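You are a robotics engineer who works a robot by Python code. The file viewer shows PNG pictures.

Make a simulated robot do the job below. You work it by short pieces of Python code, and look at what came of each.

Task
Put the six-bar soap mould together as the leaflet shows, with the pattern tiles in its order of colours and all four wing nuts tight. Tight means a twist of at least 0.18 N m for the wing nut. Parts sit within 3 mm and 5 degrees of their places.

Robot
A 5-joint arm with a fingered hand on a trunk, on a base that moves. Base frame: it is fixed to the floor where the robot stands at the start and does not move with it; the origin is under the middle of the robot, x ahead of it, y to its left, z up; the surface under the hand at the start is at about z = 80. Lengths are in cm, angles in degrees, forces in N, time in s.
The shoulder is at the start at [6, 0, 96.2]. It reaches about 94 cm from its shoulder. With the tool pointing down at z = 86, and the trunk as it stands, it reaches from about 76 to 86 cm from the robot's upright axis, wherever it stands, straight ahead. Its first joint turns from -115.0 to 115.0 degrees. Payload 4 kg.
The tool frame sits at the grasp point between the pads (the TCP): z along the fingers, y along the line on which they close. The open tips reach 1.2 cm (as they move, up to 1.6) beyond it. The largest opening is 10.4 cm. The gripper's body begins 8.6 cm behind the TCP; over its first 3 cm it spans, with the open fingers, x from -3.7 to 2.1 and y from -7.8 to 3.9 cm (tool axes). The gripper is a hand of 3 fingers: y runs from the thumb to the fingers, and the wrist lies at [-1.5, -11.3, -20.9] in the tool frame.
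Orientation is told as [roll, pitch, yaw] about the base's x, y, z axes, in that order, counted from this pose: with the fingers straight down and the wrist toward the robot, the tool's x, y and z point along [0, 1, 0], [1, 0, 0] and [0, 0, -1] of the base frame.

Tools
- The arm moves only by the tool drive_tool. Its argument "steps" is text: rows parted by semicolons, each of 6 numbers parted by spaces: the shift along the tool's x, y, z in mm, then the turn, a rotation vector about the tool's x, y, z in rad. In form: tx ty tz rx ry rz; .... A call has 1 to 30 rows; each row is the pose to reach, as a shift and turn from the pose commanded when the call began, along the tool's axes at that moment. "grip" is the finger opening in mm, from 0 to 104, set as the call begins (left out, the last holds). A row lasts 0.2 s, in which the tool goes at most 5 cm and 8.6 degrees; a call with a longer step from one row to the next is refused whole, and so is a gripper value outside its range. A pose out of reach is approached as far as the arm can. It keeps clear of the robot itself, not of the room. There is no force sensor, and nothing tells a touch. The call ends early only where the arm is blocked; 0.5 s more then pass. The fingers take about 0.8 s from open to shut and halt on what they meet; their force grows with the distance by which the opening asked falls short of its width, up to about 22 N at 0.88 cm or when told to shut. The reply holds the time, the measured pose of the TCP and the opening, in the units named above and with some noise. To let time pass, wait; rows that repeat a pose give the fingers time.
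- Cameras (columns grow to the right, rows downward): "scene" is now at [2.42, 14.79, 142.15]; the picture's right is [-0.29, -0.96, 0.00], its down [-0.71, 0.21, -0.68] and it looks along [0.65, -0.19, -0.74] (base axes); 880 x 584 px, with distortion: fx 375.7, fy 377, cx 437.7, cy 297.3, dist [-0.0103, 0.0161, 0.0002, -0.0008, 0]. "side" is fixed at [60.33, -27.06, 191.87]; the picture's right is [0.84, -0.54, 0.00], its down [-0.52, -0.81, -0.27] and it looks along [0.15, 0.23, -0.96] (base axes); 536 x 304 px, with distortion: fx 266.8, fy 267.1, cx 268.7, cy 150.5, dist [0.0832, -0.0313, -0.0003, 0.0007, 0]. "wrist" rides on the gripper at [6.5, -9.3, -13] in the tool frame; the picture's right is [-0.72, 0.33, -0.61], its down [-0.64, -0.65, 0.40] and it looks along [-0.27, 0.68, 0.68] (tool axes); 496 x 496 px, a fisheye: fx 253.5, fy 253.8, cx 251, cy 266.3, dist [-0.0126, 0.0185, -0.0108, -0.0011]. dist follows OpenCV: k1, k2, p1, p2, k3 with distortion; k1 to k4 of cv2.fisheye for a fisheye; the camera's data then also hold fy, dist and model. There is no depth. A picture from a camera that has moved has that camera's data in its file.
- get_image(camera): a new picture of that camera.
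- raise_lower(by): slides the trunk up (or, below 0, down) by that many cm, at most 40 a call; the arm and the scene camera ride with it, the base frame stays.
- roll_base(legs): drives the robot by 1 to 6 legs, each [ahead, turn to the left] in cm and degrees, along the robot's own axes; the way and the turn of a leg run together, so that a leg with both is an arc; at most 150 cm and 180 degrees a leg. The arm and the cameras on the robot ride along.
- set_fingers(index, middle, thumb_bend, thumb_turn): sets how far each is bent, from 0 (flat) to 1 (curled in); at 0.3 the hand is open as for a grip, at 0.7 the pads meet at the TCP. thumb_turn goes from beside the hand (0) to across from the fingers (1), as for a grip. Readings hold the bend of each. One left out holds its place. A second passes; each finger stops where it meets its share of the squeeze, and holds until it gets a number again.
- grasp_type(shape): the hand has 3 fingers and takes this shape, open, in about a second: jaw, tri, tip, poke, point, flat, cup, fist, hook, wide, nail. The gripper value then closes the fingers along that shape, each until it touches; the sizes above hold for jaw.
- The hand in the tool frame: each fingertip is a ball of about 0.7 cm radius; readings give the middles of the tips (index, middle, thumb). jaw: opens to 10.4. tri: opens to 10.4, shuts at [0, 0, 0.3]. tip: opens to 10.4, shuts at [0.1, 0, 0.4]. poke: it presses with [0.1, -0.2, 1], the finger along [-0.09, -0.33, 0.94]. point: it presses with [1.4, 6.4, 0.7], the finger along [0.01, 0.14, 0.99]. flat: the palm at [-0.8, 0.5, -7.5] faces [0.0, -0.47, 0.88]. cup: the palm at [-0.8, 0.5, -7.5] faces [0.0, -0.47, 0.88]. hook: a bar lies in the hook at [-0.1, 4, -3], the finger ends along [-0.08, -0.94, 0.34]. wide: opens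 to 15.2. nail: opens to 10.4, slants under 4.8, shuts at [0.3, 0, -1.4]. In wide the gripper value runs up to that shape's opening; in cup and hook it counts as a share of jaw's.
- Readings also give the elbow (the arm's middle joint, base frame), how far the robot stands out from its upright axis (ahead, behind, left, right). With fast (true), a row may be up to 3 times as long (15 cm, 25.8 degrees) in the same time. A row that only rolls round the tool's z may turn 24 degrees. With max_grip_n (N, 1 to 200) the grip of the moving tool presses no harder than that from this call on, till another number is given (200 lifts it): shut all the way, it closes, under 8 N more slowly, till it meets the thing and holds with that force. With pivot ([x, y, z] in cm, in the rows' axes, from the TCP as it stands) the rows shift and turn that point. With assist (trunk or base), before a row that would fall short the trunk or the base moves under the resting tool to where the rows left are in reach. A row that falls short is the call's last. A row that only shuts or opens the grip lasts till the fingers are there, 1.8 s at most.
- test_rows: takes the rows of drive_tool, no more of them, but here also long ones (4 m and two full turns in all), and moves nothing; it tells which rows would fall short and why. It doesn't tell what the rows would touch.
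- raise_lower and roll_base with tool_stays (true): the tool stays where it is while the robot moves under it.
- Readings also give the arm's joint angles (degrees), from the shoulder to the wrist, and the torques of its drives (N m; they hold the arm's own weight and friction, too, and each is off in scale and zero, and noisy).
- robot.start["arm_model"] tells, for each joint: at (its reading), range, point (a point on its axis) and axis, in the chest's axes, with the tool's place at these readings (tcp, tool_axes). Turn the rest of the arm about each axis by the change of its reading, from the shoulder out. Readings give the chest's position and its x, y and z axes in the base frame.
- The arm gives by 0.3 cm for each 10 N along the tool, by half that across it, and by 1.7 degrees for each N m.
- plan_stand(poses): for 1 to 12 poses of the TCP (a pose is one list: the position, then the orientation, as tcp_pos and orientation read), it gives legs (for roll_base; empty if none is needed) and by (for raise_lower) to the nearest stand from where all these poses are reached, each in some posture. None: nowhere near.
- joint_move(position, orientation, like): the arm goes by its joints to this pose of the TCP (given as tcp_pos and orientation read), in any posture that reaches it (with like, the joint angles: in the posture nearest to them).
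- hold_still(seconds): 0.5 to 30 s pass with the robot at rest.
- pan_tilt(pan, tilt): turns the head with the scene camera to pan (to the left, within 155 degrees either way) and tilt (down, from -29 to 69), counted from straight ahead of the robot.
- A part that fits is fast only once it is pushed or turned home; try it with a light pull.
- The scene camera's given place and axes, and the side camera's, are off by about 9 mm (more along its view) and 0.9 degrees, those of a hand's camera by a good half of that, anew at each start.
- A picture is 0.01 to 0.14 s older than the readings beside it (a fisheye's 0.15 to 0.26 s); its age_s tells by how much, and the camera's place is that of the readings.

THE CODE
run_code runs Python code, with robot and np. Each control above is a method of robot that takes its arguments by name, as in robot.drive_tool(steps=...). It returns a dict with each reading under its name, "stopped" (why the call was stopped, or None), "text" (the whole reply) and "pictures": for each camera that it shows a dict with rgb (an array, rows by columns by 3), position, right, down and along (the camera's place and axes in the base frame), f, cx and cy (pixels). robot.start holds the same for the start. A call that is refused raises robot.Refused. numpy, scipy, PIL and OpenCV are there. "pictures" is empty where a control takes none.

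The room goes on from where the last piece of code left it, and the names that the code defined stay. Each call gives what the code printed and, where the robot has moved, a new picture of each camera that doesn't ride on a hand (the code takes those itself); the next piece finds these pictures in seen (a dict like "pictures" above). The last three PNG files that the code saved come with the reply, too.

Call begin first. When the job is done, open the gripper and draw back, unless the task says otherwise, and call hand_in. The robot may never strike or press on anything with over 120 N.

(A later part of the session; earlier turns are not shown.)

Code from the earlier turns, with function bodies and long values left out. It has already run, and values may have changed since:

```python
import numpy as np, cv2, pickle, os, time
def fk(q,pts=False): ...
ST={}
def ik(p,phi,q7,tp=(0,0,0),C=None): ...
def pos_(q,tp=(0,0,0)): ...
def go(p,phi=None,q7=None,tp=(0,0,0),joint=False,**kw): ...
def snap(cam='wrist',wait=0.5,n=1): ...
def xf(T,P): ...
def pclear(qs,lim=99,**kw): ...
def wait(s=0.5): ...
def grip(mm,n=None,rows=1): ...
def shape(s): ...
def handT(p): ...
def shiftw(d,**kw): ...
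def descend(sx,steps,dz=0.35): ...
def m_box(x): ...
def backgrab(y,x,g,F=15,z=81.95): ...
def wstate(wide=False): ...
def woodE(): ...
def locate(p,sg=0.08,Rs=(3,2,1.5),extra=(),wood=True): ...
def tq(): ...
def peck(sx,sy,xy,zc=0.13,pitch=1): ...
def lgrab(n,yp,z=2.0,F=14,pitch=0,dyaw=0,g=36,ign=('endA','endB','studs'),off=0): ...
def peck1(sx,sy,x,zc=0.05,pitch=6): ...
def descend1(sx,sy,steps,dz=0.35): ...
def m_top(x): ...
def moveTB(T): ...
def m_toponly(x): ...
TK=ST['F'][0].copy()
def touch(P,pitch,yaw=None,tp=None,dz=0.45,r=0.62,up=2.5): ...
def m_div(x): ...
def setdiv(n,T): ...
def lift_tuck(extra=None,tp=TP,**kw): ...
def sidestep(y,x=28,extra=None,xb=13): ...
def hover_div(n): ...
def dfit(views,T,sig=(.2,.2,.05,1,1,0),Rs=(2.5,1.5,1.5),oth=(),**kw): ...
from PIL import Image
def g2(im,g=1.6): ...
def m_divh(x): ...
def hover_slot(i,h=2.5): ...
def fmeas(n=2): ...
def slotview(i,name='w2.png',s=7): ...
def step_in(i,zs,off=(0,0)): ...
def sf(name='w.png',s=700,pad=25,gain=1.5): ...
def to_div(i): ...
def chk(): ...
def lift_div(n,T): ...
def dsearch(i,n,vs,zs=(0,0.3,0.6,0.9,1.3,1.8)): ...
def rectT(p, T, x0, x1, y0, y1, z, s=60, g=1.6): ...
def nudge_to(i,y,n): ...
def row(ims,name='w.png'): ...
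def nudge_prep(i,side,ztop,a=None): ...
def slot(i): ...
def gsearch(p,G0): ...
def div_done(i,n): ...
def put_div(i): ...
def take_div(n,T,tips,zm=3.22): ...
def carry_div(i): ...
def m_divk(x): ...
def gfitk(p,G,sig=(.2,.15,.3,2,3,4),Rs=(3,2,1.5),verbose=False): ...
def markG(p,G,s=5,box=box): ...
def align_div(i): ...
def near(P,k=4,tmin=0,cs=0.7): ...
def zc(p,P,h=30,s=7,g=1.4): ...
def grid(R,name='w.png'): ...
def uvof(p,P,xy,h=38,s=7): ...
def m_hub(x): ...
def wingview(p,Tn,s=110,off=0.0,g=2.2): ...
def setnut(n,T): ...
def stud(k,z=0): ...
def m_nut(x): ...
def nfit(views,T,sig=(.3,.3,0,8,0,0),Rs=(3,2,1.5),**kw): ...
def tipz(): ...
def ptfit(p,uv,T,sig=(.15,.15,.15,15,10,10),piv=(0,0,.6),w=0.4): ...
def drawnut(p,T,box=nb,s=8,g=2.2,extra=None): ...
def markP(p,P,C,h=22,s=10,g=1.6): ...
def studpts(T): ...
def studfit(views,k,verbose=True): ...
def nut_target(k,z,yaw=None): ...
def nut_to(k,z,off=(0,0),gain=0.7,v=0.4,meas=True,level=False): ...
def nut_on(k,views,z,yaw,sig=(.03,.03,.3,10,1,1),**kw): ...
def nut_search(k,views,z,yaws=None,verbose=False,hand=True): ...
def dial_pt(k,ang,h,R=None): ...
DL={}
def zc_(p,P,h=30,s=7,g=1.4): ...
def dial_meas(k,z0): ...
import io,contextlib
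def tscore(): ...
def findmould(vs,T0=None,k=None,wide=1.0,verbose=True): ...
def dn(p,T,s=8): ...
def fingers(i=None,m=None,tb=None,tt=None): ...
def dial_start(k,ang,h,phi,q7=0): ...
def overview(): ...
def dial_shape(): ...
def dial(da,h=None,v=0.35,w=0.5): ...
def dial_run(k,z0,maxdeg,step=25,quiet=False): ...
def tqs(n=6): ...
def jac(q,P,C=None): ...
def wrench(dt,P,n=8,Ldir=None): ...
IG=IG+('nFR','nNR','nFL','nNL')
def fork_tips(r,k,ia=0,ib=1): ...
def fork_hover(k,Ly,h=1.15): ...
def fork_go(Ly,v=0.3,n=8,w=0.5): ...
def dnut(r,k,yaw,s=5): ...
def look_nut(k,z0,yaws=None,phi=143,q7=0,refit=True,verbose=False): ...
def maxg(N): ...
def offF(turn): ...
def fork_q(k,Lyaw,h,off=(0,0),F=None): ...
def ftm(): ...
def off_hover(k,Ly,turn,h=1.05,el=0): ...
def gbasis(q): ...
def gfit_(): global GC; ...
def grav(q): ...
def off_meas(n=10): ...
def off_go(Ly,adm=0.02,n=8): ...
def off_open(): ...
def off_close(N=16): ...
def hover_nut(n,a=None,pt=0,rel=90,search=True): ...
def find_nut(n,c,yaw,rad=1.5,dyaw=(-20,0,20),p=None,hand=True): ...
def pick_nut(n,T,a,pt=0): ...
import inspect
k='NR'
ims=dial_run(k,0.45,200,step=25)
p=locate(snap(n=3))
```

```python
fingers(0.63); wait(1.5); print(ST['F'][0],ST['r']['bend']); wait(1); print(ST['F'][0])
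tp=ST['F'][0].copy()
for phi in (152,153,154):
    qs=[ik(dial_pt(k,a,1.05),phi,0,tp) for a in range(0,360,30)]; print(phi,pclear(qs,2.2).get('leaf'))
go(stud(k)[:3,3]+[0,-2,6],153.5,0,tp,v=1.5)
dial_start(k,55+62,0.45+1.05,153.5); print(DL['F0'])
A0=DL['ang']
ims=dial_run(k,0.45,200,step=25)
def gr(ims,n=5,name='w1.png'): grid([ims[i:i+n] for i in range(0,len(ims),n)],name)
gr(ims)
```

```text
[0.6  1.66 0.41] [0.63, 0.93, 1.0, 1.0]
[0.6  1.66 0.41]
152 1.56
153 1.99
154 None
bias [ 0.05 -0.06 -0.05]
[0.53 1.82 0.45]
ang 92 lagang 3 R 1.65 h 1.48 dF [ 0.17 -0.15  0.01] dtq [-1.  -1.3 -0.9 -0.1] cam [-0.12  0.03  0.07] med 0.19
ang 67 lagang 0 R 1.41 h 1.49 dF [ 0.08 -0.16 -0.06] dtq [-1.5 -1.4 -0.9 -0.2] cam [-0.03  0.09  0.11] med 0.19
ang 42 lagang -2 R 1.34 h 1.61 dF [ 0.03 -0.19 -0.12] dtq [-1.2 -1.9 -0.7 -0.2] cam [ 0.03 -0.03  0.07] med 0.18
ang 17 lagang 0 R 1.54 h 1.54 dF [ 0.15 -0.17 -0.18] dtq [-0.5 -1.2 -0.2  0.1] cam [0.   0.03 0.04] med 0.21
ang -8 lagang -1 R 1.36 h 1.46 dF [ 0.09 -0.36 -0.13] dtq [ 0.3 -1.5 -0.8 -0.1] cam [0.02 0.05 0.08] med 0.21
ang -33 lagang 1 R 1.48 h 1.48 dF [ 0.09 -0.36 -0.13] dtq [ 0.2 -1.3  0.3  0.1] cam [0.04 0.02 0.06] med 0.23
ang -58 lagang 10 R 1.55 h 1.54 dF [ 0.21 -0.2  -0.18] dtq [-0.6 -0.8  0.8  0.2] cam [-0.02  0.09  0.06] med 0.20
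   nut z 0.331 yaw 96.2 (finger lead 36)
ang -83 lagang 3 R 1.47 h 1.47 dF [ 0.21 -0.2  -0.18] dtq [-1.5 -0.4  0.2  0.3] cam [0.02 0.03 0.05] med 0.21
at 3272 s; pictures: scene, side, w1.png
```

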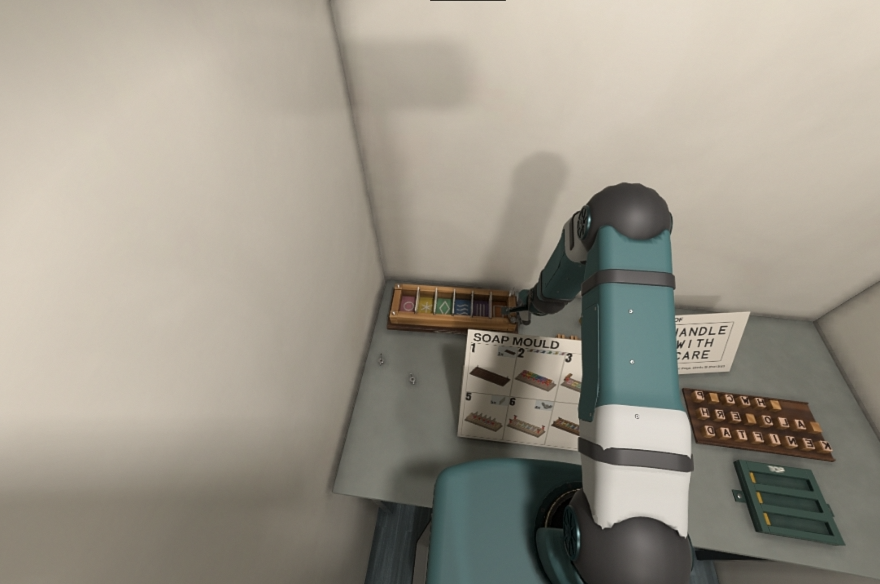

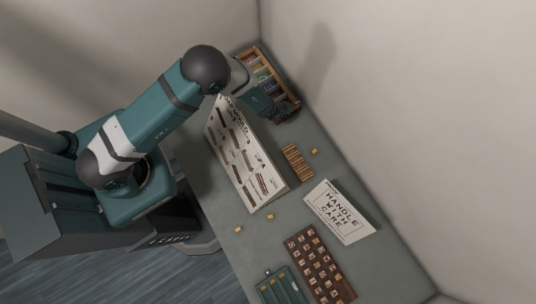

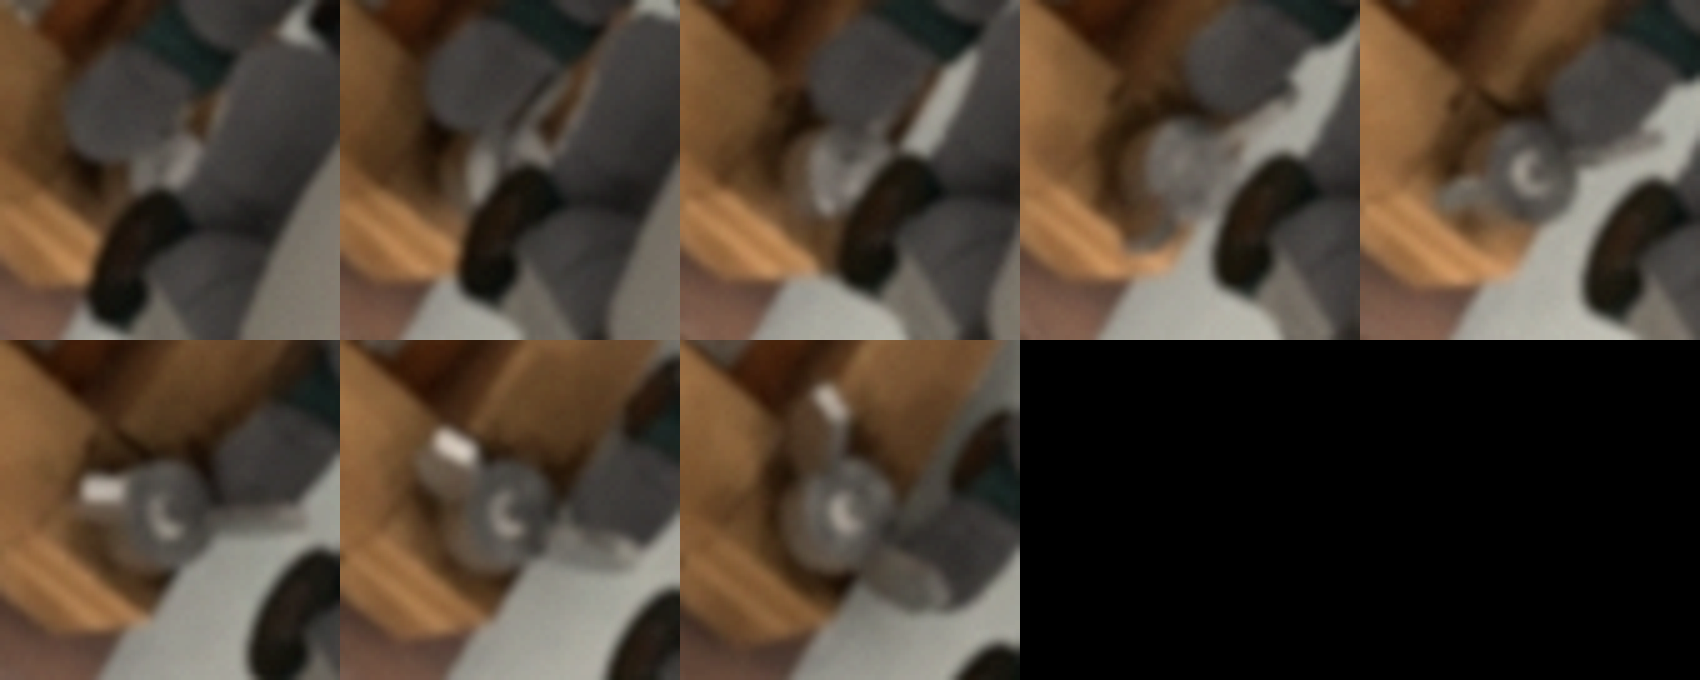

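```python
def zest(): return max(0.45-0.1*(A0-DL['ang'])/360,0)
ims=dial_run(k,zest(),720,step=24); print(A0-DL['ang'],DL['stop']); gr(ims[-10:])
```

```text
ang -107 lagang 2 R 1.52 h 1.45 dF [ 0.21 -0.2  -0.18] dtq [-1.8 -1.2  0.9  0.2] cam [ 0.04 -0.03  0.02] med 0.19
ang -131 lagang -2 R 1.78 h 1.41 dF [ 0.13 -0.37 -0.13] dtq [-2.  -0.2  0.5  0.2] cam [-0.02  0.01  0.07] med 0.20
ang -155 lagang 3 R 1.59 h 1.38 dF [ 0.13 -0.37 -0.13] dtq [-2.5 -0.6  0.3  0. ] cam [-0.01  0.05  0.04] med 0.21
ang -179 lagang 4 R 1.58 h 1.46 dF [ 0.1  -0.42 -0.12] dtq [-3.6 -0.8  0.1  0. ] cam [0.04 0.03 0.09] med 0.20
ang -203 lagang 10 R 1.41 h 1.61 dF [ 0.11 -0.5  -0.23] dtq [-4.9  0.3  1.2  0.2] cam [-0.02 -0.08  0.06] med 0.20
ang -227 lagang 19 R 1.22 h 1.69 dF [ 0.03 -0.63 -0.25] dtq [-7.6  0.4  0.6 -0.1] cam [-0.02 -0.08  0.09] med 0.20
ang -251 lagang 39 R 1.32 h 2.06 dF [-0.04 -1.16 -0.51] dtq [-8.3  0.4 -0.9 -0.2] cam [ 0.01 -0.15  0.02] med 0.22
STOP
368 True
at 3281 s; pictures: scene, side, w1.png
```

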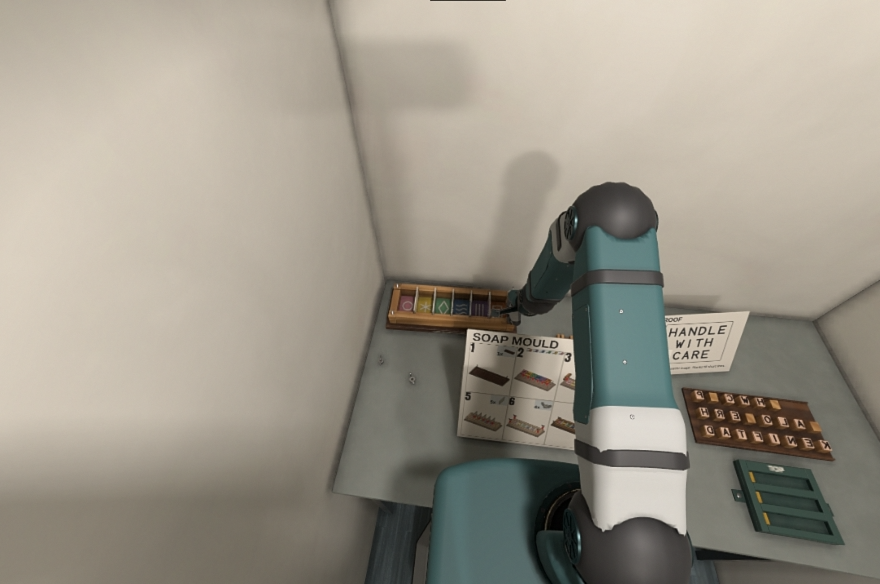

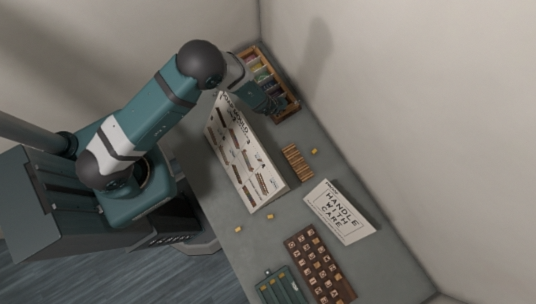

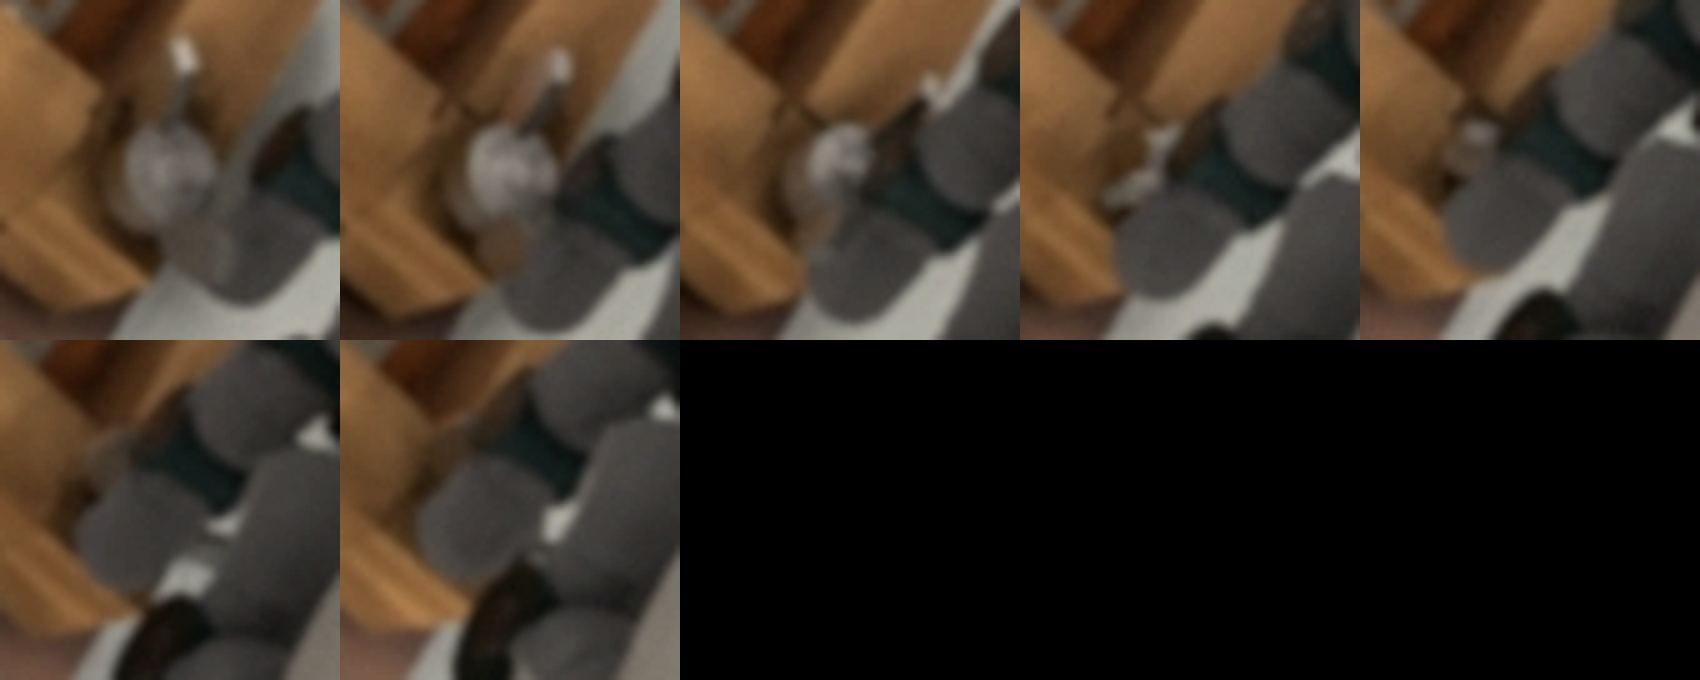

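```python
im=dial(-40)
shiftw([0,0,3.5],v=0.8,ign=IG)
z,y=look_nut(k,0.4,phi=148)
```

```text
ang -211 lagang -12 R 1.57 h 1.92 dF [ 0.04 -0.93 -0.42] dtq [-4.8  4.3  2.   0.7] cam [-0.06  0.12  0.06] med 0.26
mould moved [ 0.06  0.22 -0.18] now [91.74 26.9   0.99] score 374 med 0.18
nut z 0.392 yaw 83.9 (to mould 82.9)
at 3287 s; pictures: scene, side, w2.png
```

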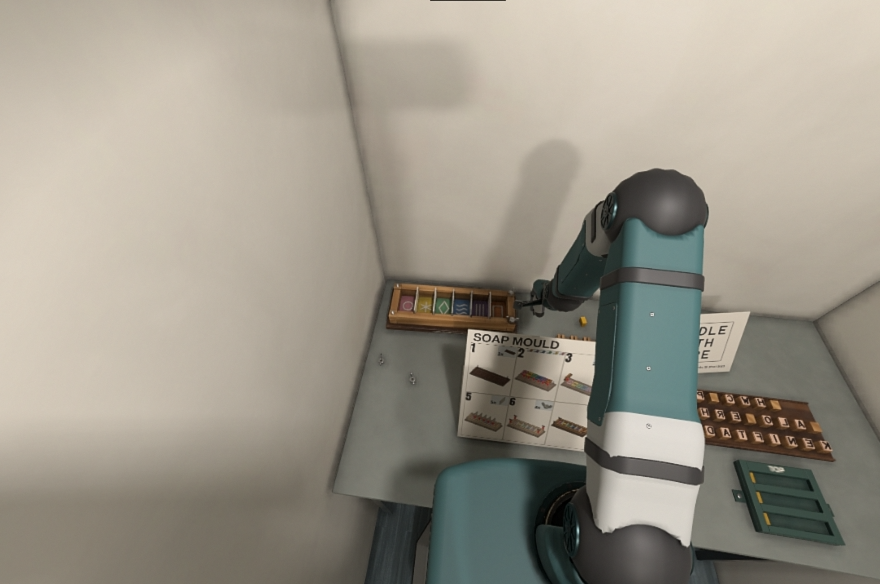

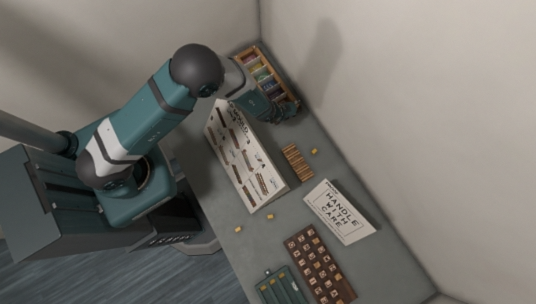

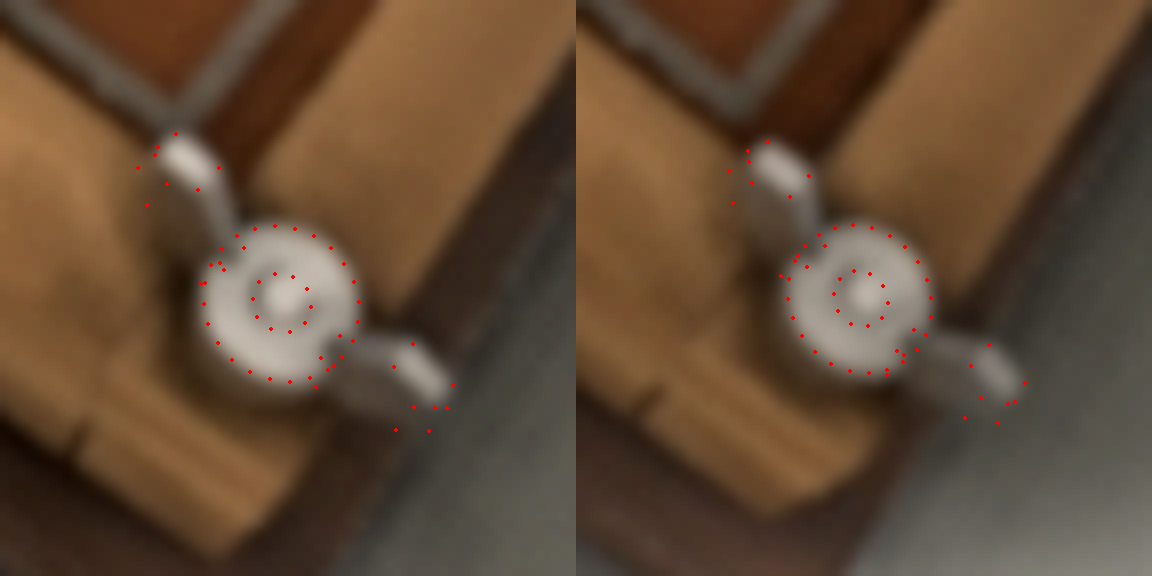

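```python
go(stud(k)[:3,3]+[1,-3,11],153,0,TK,v=1.5)
grip(104,200,rows=2); shape('point'); wait(1.0); print(ST['F'].ravel(),ST['r']['bend'])
tp=ST['F'][0].copy()
for phi in (152,155,158,161,164):
    qs=[ik(dial_pt(k,a,1.05),phi,0,tp) for a in range(0,360,30)]; R=(ST['C0']@fk(qs[0]))[:3,:3]; print(phi,pclear(qs,2.5),(R@[0.01,0.14,0.99]).round(2),qs[0])
p=snap(n=2); g2(Image.fromarray(p['rgb'].astype(np.uint8)).resize((992,992)),1.5).save('w1.png')
```

```text
[ 1.42  6.33  0.04 -0.96 -0.69 -5.66  1.75  3.1  -2.72] [0.29, 1.0, 0.99, 0.87]
152 {'leaf': -2.23, 'studs': 0.36, 'endA': 0.34, 'longB': 0.36, 'nNR': -0.77} [-0.02  0.01 -1.  ] [ -0.913  57.003 113.18  -18.183   0.   ]
155 {'leaf': -1.25, 'studs': 0.36, 'endA': 0.34, 'longB': 0.36, 'nNR': -0.77} [-0.07  0.01 -1.  ] [ -0.913  56.467 111.375 -12.843   0.   ]
158 {'leaf': -0.26, 'studs': 0.36, 'endA': 0.34, 'longB': 0.36, 'nNR': -0.77} [-0.12  0.01 -0.99] [ -0.913  56.158 109.355  -7.512   0.   ]
161 {'leaf': 0.76, 'studs': 0.36, 'endA': 0.34, 'longB': 0.36, 'nNR': -0.77} [-0.17  0.01 -0.98] [ -0.913  56.074 107.124  -2.198   0.   ]
164 {'leaf': 1.8, 'studs': 0.34, 'endA': 0.34, 'longB': 0.36, 'nNR': -0.78} [-0.22  0.   -0.97] [ -0.913  56.213 104.689   3.098   0.   ]
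at 3293 s; pictures: scene, side, w1.png
```

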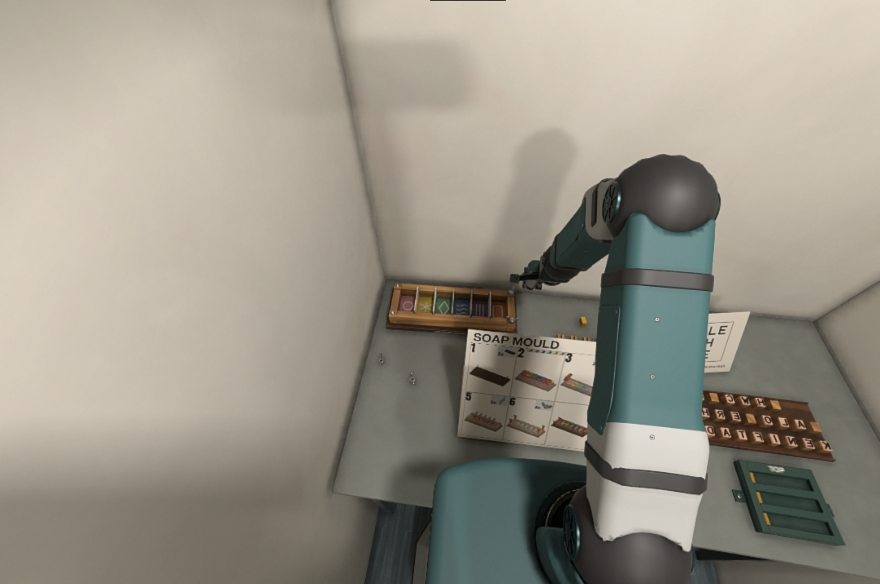

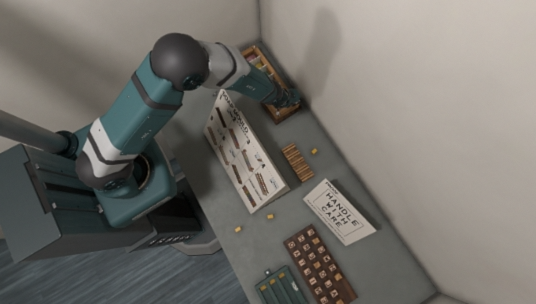

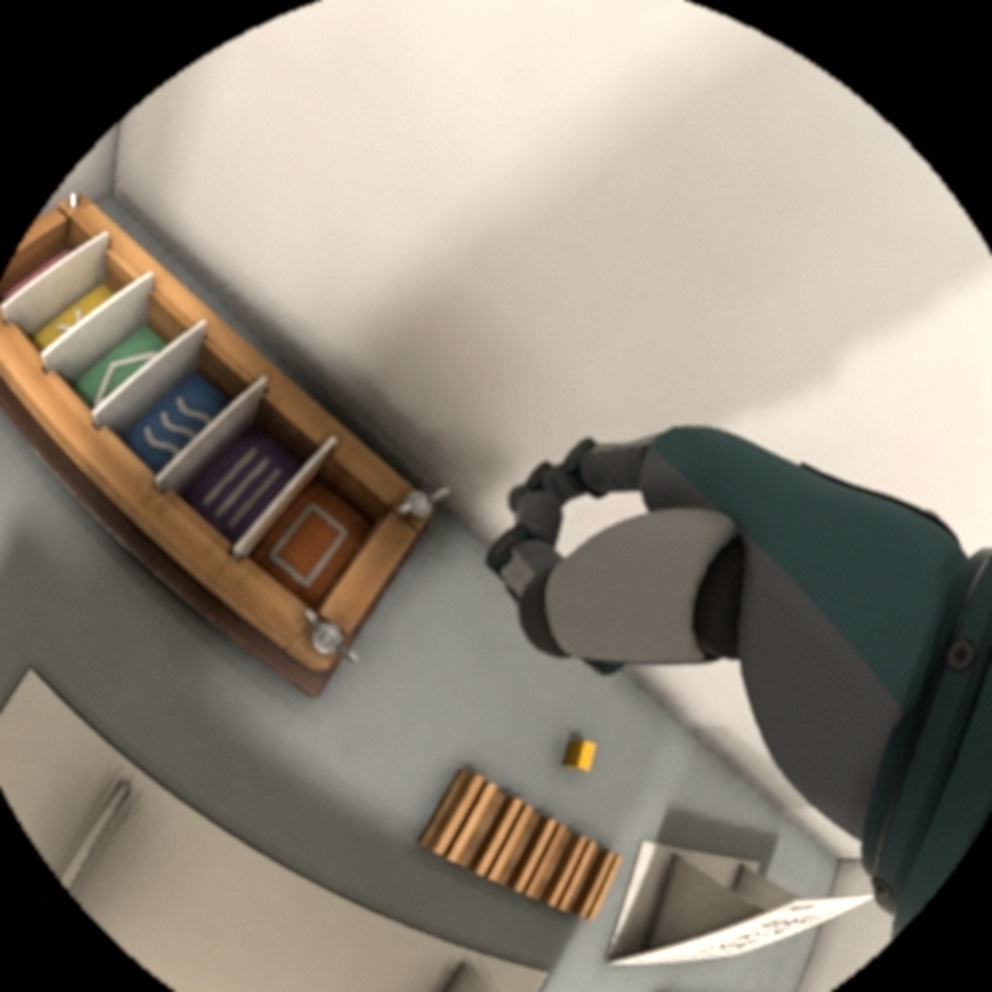

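```python
def dial_run(k,z0,maxdeg,step=24,quiet=False,tmax=3.2):
    a0=DL['ang']; log=[]; ims=[]; dcs=[]; ts=[]
    while a0-DL['ang']<maxdeg:
        zz=max(z0-0.1*(a0-DL['ang'])/360,0)
        with contextlib.redirect_stdout(io.StringIO()) as f: im=dial(step,h=zz+1.05)
        log.append(f.getvalue().strip()); ims.append(im)
        if not quiet: print(log[-1])
        if abs((DL['ang']%360)-(DL.get('am',300)))<=step/2: dial_meas(k,zz)
        ref=np.median(dcs,axis=0) if len(dcs)>2 else np.zeros(2); dcs.append(DL['dc'][:2]); d=tq()-DL['t0']
        if DL['al']>18 or np.hypot(*(DL['dc'][:2]-ref))>0.2 or DL['med']>0.55 or DL['R']>2.25 or np.linalg.norm(DL['dF'])>1.0 or abs(d[0])>tmax or d[1]>tmax:
            print('STOP',d.round(1)); DL['stop']=True
            if quiet: print('\n'.join(log[-4:]))
            break
    else: DL['stop']=False
    DL['log']=log
    return ims
go(stud(k)[:3,3]+[0,-2,7],163,0,tp,v=1.5)
dial_start(k,84+180+62,0.35+1.05,163); print(DL['F0'],DL['t0'])
ims=dial_run(k,0.35,360); gr(ims)
```

```text
bias [-0.01 -0.02  0.03]
[1.42 6.33 0.04] [  0.21 -20.43  -4.5   -0.2    0.15]
ang 302 lagang 2 R 1.60 h 1.39 dF [0. 0. 0.] dtq [-0.  -0.3  0.1 -0. ] cam [-0.02  0.01  0.1 ] med 0.18
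   nut z 0.353 yaw 82.8 (finger lead 41)
ang 278 lagang 6 R 1.63 h 1.36 dF [-0.05  0.02  0.03] dtq [0.  0.4 1.9 0.4] cam [-0.02  0.06  0.1 ] med 0.19
ang 254 lagang 4 R 1.63 h 1.49 dF [-0.06 -0.11 -0.03] dtq [0.5 0.4 1.5 0.4] cam [-0.04  0.04  0.11] med 0.19
ang 230 lagang 8 R 1.54 h 1.25 dF [-0.03 -0.11  0.07] dtq [-1.2  0.6  2.2  0.4] cam [-0.05  0.03 -0.01] med 0.19
ang 206 lagang 8 R 1.51 h 1.43 dF [-0.04 -0.1  -0.05] dtq [-0.8  1.1  1.4  0.3] cam [-0.05  0.04  0.08] med 0.19
ang 182 lagang 15 R 1.57 h 1.39 dF [-0.15 -0.14 -0.03] dtq [-1.4 -0.1  1.  -0. ] cam [-0.03  0.02  0.15] med 0.18
ang 158 lagang 2 R 1.47 h 1.41 dF [ 0.02 -0.1  -0.05] dtq [-1.6  0.2 -0.  -0.6] cam [-0.08  0.03  0.06] med 0.19
ang 134 lagang 6 R 1.54 h 1.48 dF [ 0.05 -0.16 -0.13] dtq [-0.5 -1.  -0.8 -0.6] cam [-0.03  0.    0.08] med 0.18
ang 110 lagang 3 R 1.45 h 1.29 dF [-0.06 -0.03 -0.14] dtq [-0.1 -1.2 -1.  -0.6] cam [-0.08  0.06  0.11] med 0.19
ang 86 lagang 2 R 1.63 h 1.23 dF [ 0.02  0.   -0.09] dtq [ 0.6 -0.9 -0.9 -0.5] cam [-0.03  0.04  0.1 ] med 0.18
ang 62 lagang 3 R 1.54 h 1.20 dF [ 0.02  0.   -0.09] dtq [ 1.3 -1.3 -0.5 -0.5] cam [-0.    0.04  0.11] med 0.19
ang 38 lagang 3 R 1.45 h 1.28 dF [ 0.02  0.   -0.09] dtq [ 0.5 -1.9  0.4 -0.3] cam [-0.02  0.1   0.08] med 0.20
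ang 14 lagang 2 R 1.50 h 1.30 dF [ 0.02  0.   -0.09] dtq [ 0.8 -0.7  0.3 -0.1] cam [-0.01  0.01  0.07] med 0.18
ang -10 lagang -2 R 1.50 h 1.29 dF [-0.13 -0.04 -0.06] dtq [ 1.  -1.   0.3  0.1] cam [-0.04  0.04  0.05] med 0.18
ang -34 lagang 9 R 1.59 h 1.28 dF [-0.05  0.07 -0.06] dtq [ 0.4 -0.   1.6  0.3] cam [-0.03 -0.    0.1 ] med 0.16
at 3322 s; pictures: scene, side, w1.png
```

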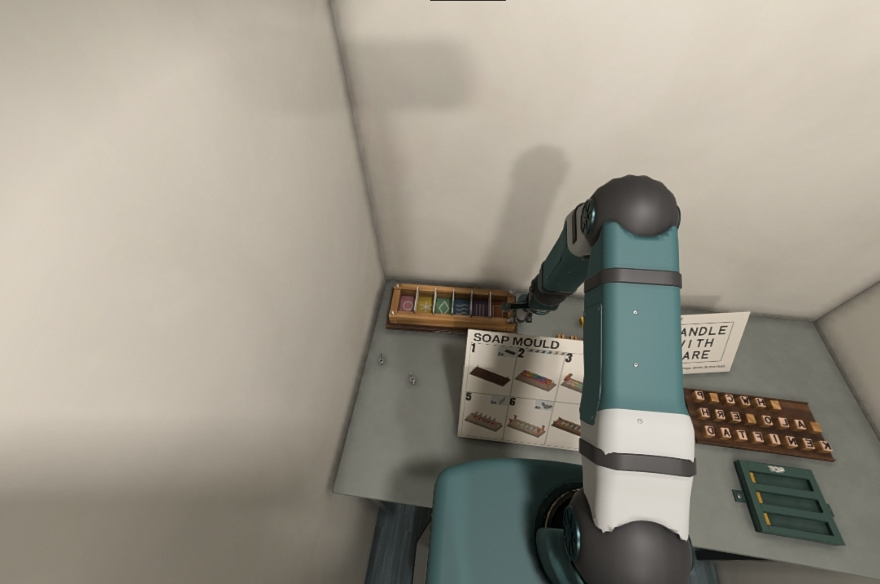

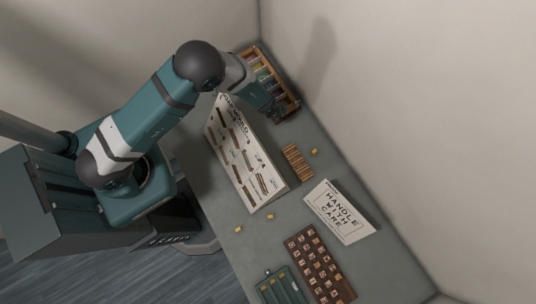

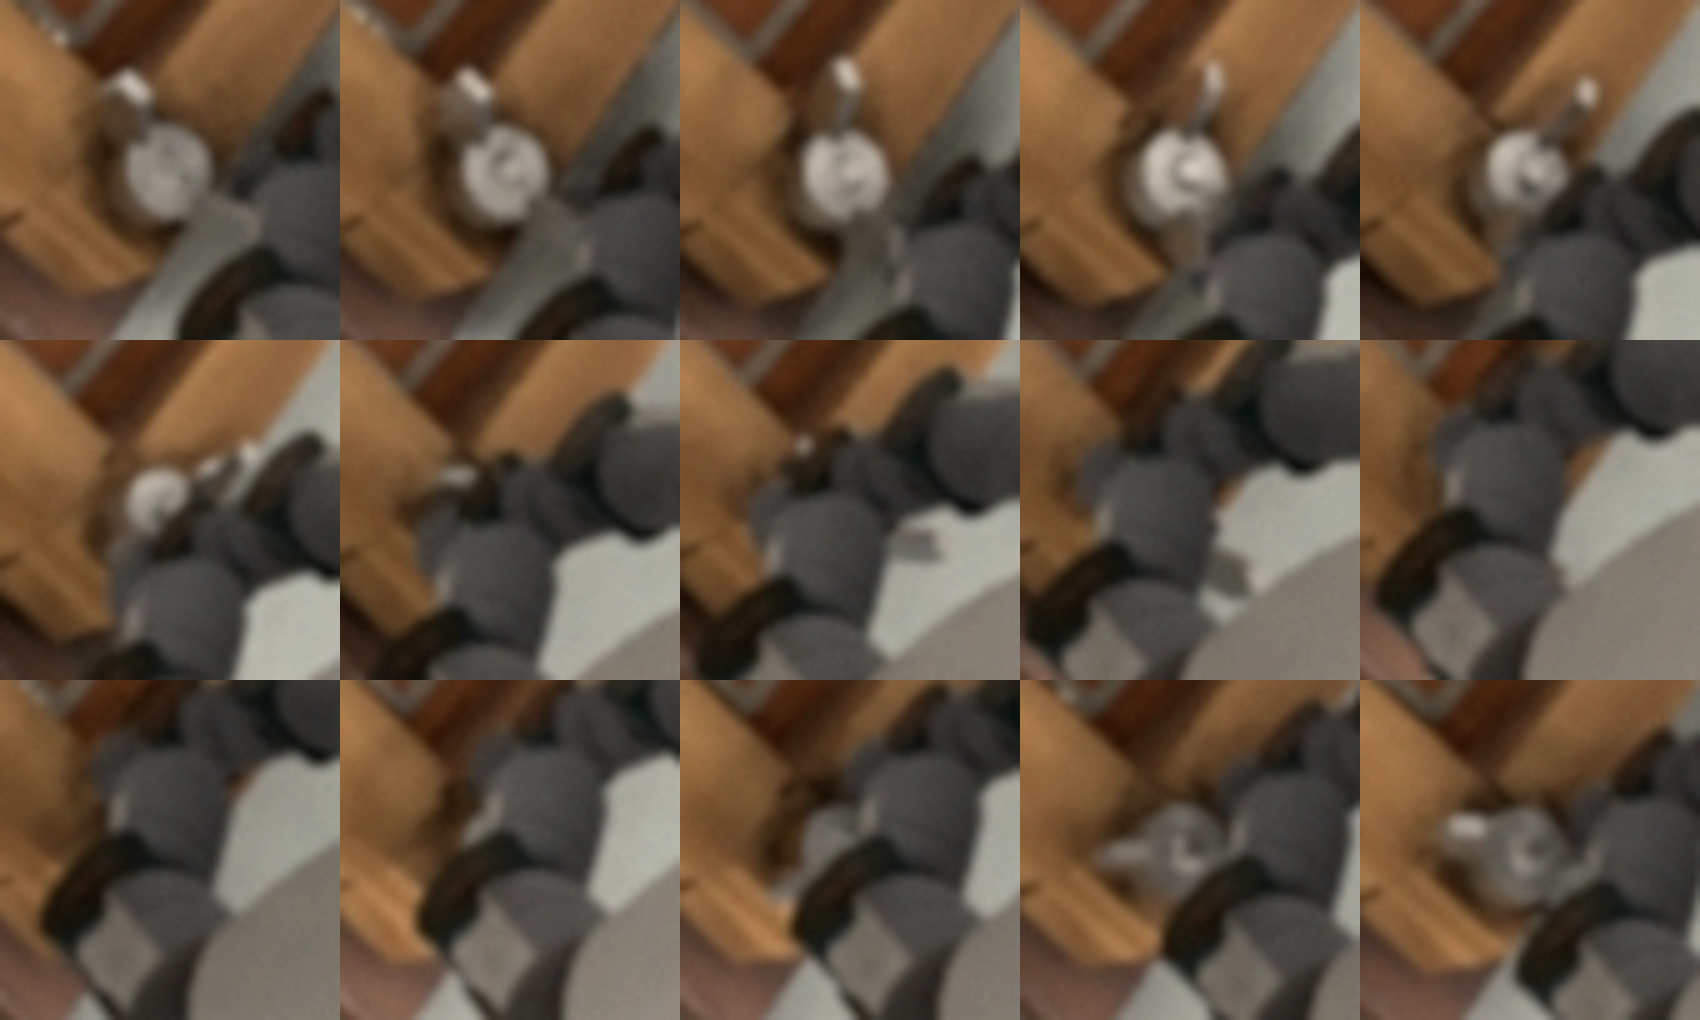

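```python
DL['am']=280
ims=dial_run(k,0.26,1100,quiet=True); print(DL['ang'],DL['stop']); gr(ims[-10:])
```

```text
nut z 0.211 yaw 70.5 (finger lead 31)
STOP [-1.5 -1.7 -0.9 -1.   0. ]
ang -154 lagang 13 R 1.59 h 1.28 dF [-0.08 -0.13 -0.07] dtq [-1.3  0.4  0.9  0.1] cam [-0.05  0.03  0.02] med 0.20
ang -178 lagang 15 R 1.42 h 1.23 dF [-0.08 -0.02 -0.03] dtq [-1.8 -0.1  1.   0. ] cam [-0.09  0.04  0.17] med 0.18
ang -202 lagang 5 R 1.65 h 1.26 dF [ 0.11 -0.16 -0.08] dtq [-1.6 -0.2 -0.5 -0.5] cam [-0.04 -0.03  0.08] med 0.18
ang -226 lagang 23 R 1.46 h 1.19 dF [-0.17 -0.26  0.07] dtq [-1.5 -1.7 -0.9 -1. ] cam [-0.02 -0.02  0.06] med 0.20
-226 True
at 3333 s; pictures: scene, side, w1.png
```

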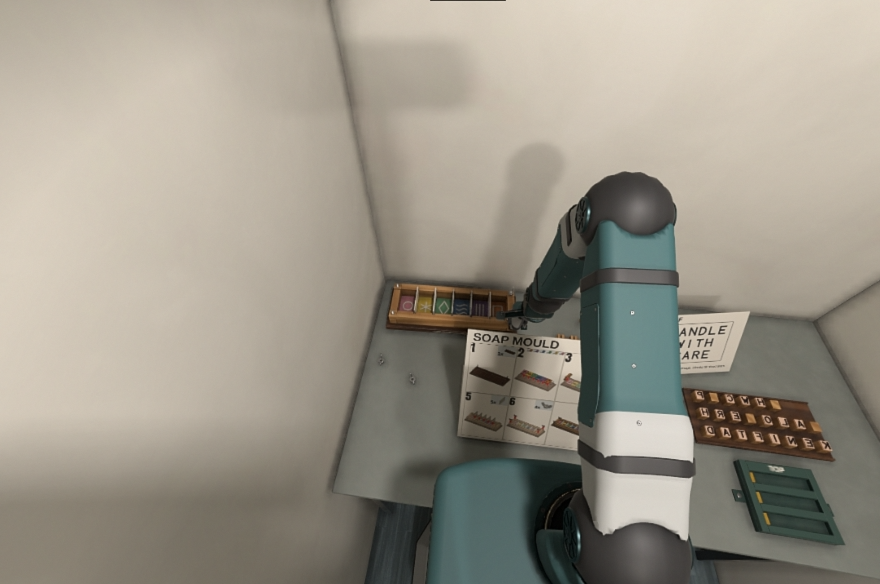

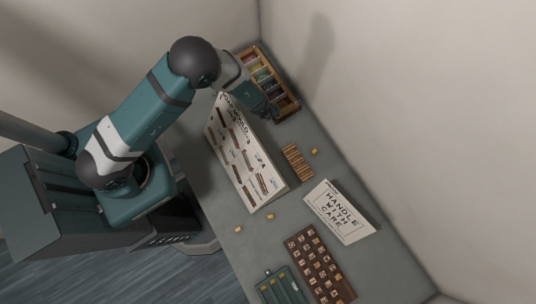

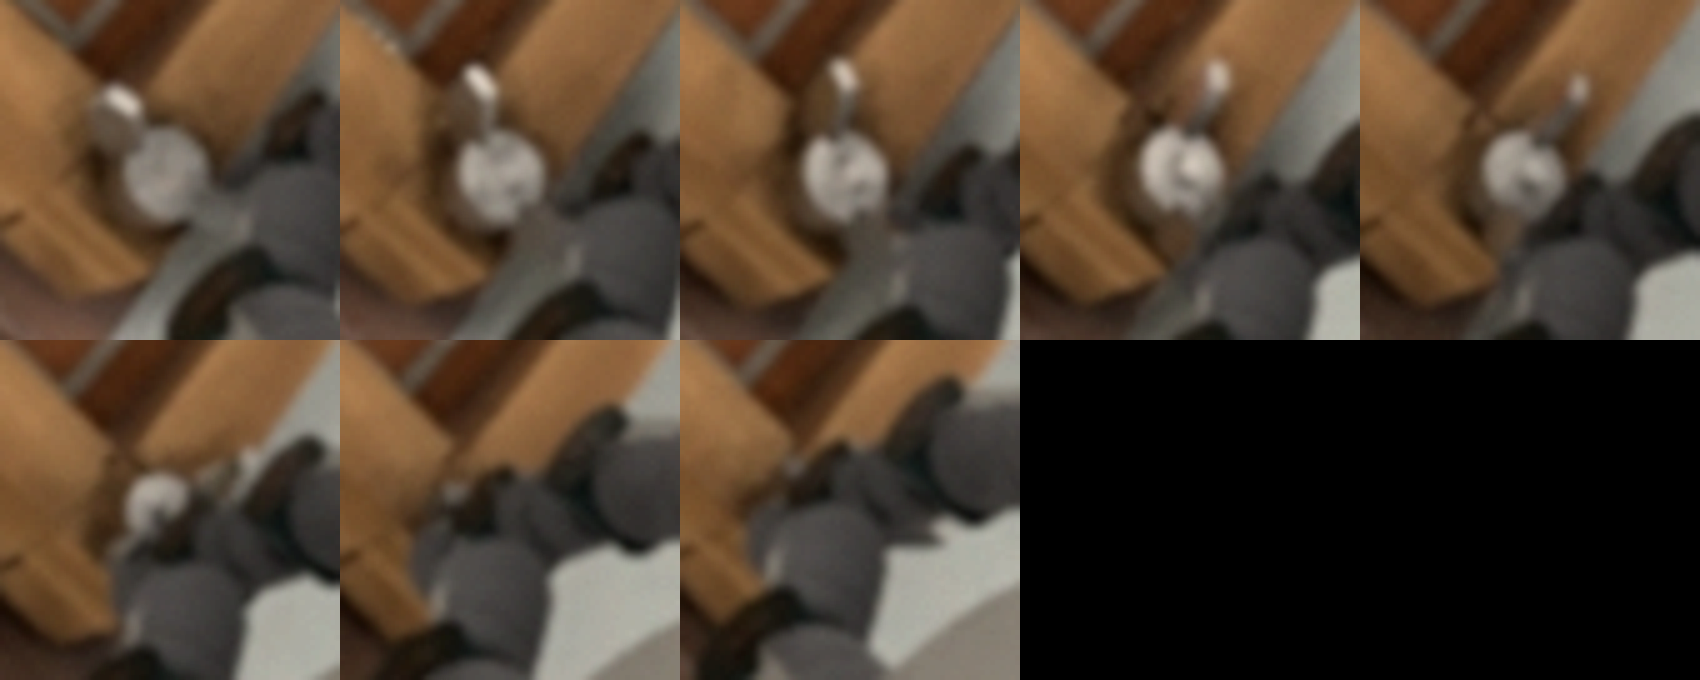

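```python
src=inspect.getsource(dial_run).replace("DL['al']>18","DL['al']>26"); exec(src)
ims=dial_run(k,0.2,480,step=20); print(DL['ang'],DL['stop']); gr(ims[-10:])
```

```text
ang -246 lagang -20 R 1.42 h 1.24 dF [-0.05  0.19 -0.14] dtq [ 0.9 -0.6  0.5 -0.2] cam [-0.05 -0.    0.1 ] med 0.17
ang -266 lagang 8 R 1.40 h 1.32 dF [-0.12 -0.13 -0.07] dtq [0.2 0.9 0.3 0.1] cam [-0.03  0.01  0.11] med 0.17
ang -286 lagang 8 R 1.49 h 0.94 dF [-0.04 -0.02 -0.01] dtq [ 0.5 -1.1 -1.2 -0.6] cam [-0.1  -0.01  0.07] med 0.20
ang -306 lagang -6 R 1.65 h 1.08 dF [-0.07  0.04 -0.02] dtq [ 1.2 -0.9  0.5 -0. ] cam [-0.01 -0.02  0.07] med 0.19
ang -326 lagang 9 R 1.57 h 1.18 dF [ 0.01 -0.11 -0.05] dtq [ 0.9 -1.4  0.3 -0.1] cam [-0.05  0.03  0.02] med 0.20
ang -346 lagang 6 R 1.69 h 1.17 dF [ 0.04 -0.07 -0.06] dtq [ 1.2 -0.9  0.2 -0.1] cam [-0.05 -0.02  0.04] med 0.16
ang -366 lagang 3 R 1.66 h 1.06 dF [-0.02  0.08 -0.05] dtq [ 1.7 -0.2  0.9  0.1] cam [-0.01 -0.04  0.08] med 0.18
ang -386 lagang 2 R 1.56 h 1.22 dF [-0.08 -0.03 -0.01] dtq [ 0.5 -0.   0.8  0.3] cam [ 0.01 -0.01  0.11] med 0.19
ang -406 lagang 5 R 1.49 h 1.17 dF [-0.04 -0.1  -0.02] dtq [1.2 0.2 1.3 0.4] cam [0.01 0.01 0.04] med 0.18
ang -426 lagang -6 R 1.57 h 1.25 dF [-0.15 -0.23 -0.02] dtq [-0.1  0.2  1.5  0.4] cam [-0.01 -0.03  0.04] med 0.20
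ang -446 lagang 10 R 1.44 h 1.08 dF [ 0.01  0.02 -0.02] dtq [-0.7  1.2  1.8  0.6] cam [ 0.02 -0.03  0.15] med 0.18
   nut z 0.150 yaw 75.1 (finger lead 29)
ang -466 lagang -3 R 1.53 h 1.27 dF [-0.04 -0.14  0.04] dtq [-0.1  0.9  1.2  0.2] cam [ 0.   -0.01  0.06] med 0.17
ang -486 lagang 8 R 1.48 h 1.34 dF [-0.1  -0.03 -0.15] dtq [-0.8  1.1  0.9  0.4] cam [-0.05 -0.01  0.02] med 0.21
ang -506 lagang 7 R 1.63 h 1.07 dF [-0.11 -0.06  0.02] dtq [-0.7  0.7  0.7  0.3] cam [-0.07 -0.    0.07] med 0.21
ang -526 lagang 5 R 1.58 h 1.25 dF [-0.01 -0.15 -0.04] dtq [-0.9 -0.4  0.2 -0. ] cam [-0.05 -0.04  0.12] med 0.17
ang -546 lagang 21 R 1.47 h 1.23 dF [-0.11 -0.04 -0.09] dtq [-1.8 -0.2  0.5 -0.2] cam [-0.01 -0.02  0.1 ] med 0.18
ang -566 lagang 10 R 1.62 h 1.10 dF [-0.1  -0.14 -0.01] dtq [-2.2 -0.4 -0.2 -0.2] cam [-0.06 -0.04 -0.  ] med 0.18
ang -586 lagang 6 R 1.42 h 1.20 dF [-0.15 -0.17 -0.03] dtq [-1.  -0.8 -0.5 -0.6] cam [0.01 0.03 0.06] med 0.16
ang -606 lagang -3 R 1.61 h 1.15 dF [-0.01 -0.11 -0.13] dtq [-0.2 -0.6 -1.1 -0.6] cam [ 0.01 -0.03  0.1 ] med 0.19
ang -626 lagang -4 R 1.70 h 0.89 dF [ 0.14  0.02 -0.01] dtq [ 0.5 -1.5 -1.  -0.5] cam [-0.01 -0.01  0.06] med 0.18
ang -646 lagang 2 R 1.53 h 1.04 dF [-0.03 -0.05 -0.05] dtq [ 0.7 -1.4 -0.3 -0.4] cam [-0.05  0.01  0.02] med 0.18
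ang -666 lagang 3 R 1.53 h 0.96 dF [-0.04 -0.07  0.01] dtq [ 0.7 -1.6 -0.7 -0.5] cam [-0.06  0.06  0.05] med 0.18
ang -686 lagang 0 R 1.73 h 1.13 dF [-0.05  0.   -0.18] dtq [ 1.  -1.2  0.1 -0.2] cam [ 0.08  0.01 -0.02] med 0.18
ang -706 lagang 5 R 1.63 h 1.02 dF [-0.07 -0.01 -0.08] dtq [1.6 0.1 0.2 0.1] cam [0.01 0.1  0.08] med 0.19
-706 False
at 3369 s; pictures: scene, side, w1.png
```

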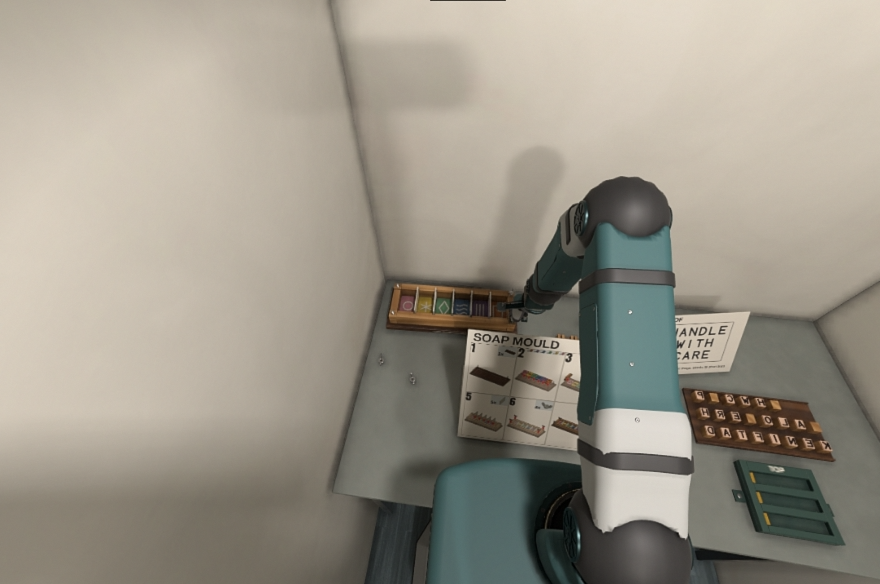

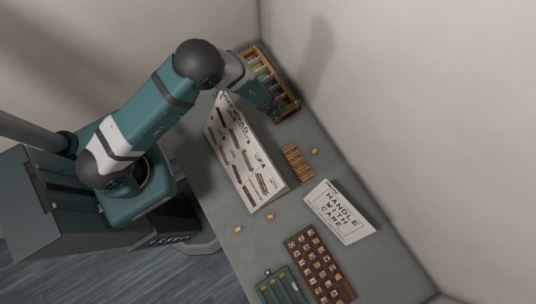

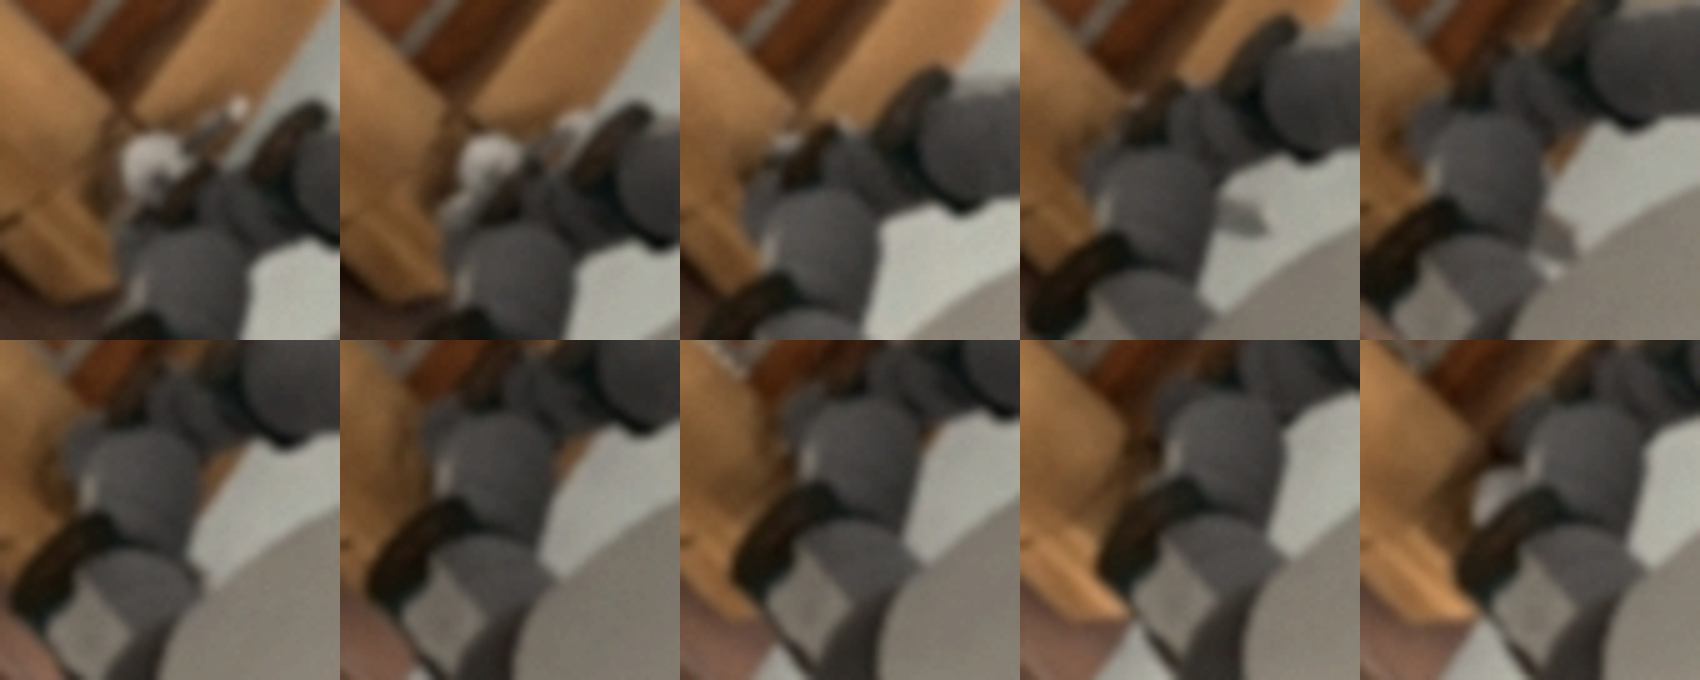

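```python
def tipF(n=4):
    dt=tqs(n).mean(0)-DL['t0']; P=pos_(ST['q'],ST['F'][0]); J=jac(ST['q'],P)[:,:3]; sg=np.array([.3,.4,.35,.1,.05])
    F=np.linalg.lstsq(J/sg[:,None],dt/sg,rcond=None)[0]; a=np.radians(DL['ang']+DL['al'])
    return np.array([F@[np.sin(a),-np.cos(a),0],F@[np.cos(a),np.sin(a),0],F[2]])
def dial_slow(k,maxdeg,step=15,fmax=4.5,h=1.05):
    a0=DL['ang']; ims=[]
    while a0-DL['ang']<maxdeg:
        ims.append(dial(step,h=h)); F=tipF(3); print('      F tang/rad/z',F.round(1))
        if F[0]>fmax or DL['al']>28 or DL['R']>2.2 or DL['med']>0.55 or np.hypot(*F[:2])>fmax+2: DL['stop']=True; break
    else: DL['stop']=False
    return ims
ims=dial_slow(k,420); print(DL['ang'],DL['stop']); gr(ims[-10:])
```

```text
ang -721 lagang 6 R 1.58 h 0.92 dF [-0.07 -0.01 -0.08] dtq [ 1.5 -0.  -0.2  0.2] cam [-0.03 -0.01  0.08] med 0.18
Traceback (most recent call last):
  File "code307", line 12, in <module>
    ims=dial_slow(k,420); print(DL['ang'],DL['stop']); gr(ims[-10:])
  File "code307", line 8, in dial_slow
    ims.append(dial(step,h=h)); F=tipF(3); print('      F tang/rad/z',F.round(1))
                                  ~~~~^^^
  File "code307", line 3, in tipF
    F=np.linalg.lstsq(J/sg[:,None],dt/sg,rcond=None)[0]; a=np.radians(DL['ang']+DL['al'])
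                      ~^~~~~~~~~~~
ValueError: operands could not be broadcast together with shapes (6,3) (5,1)
at 3371 s; pictures: scene, side
```

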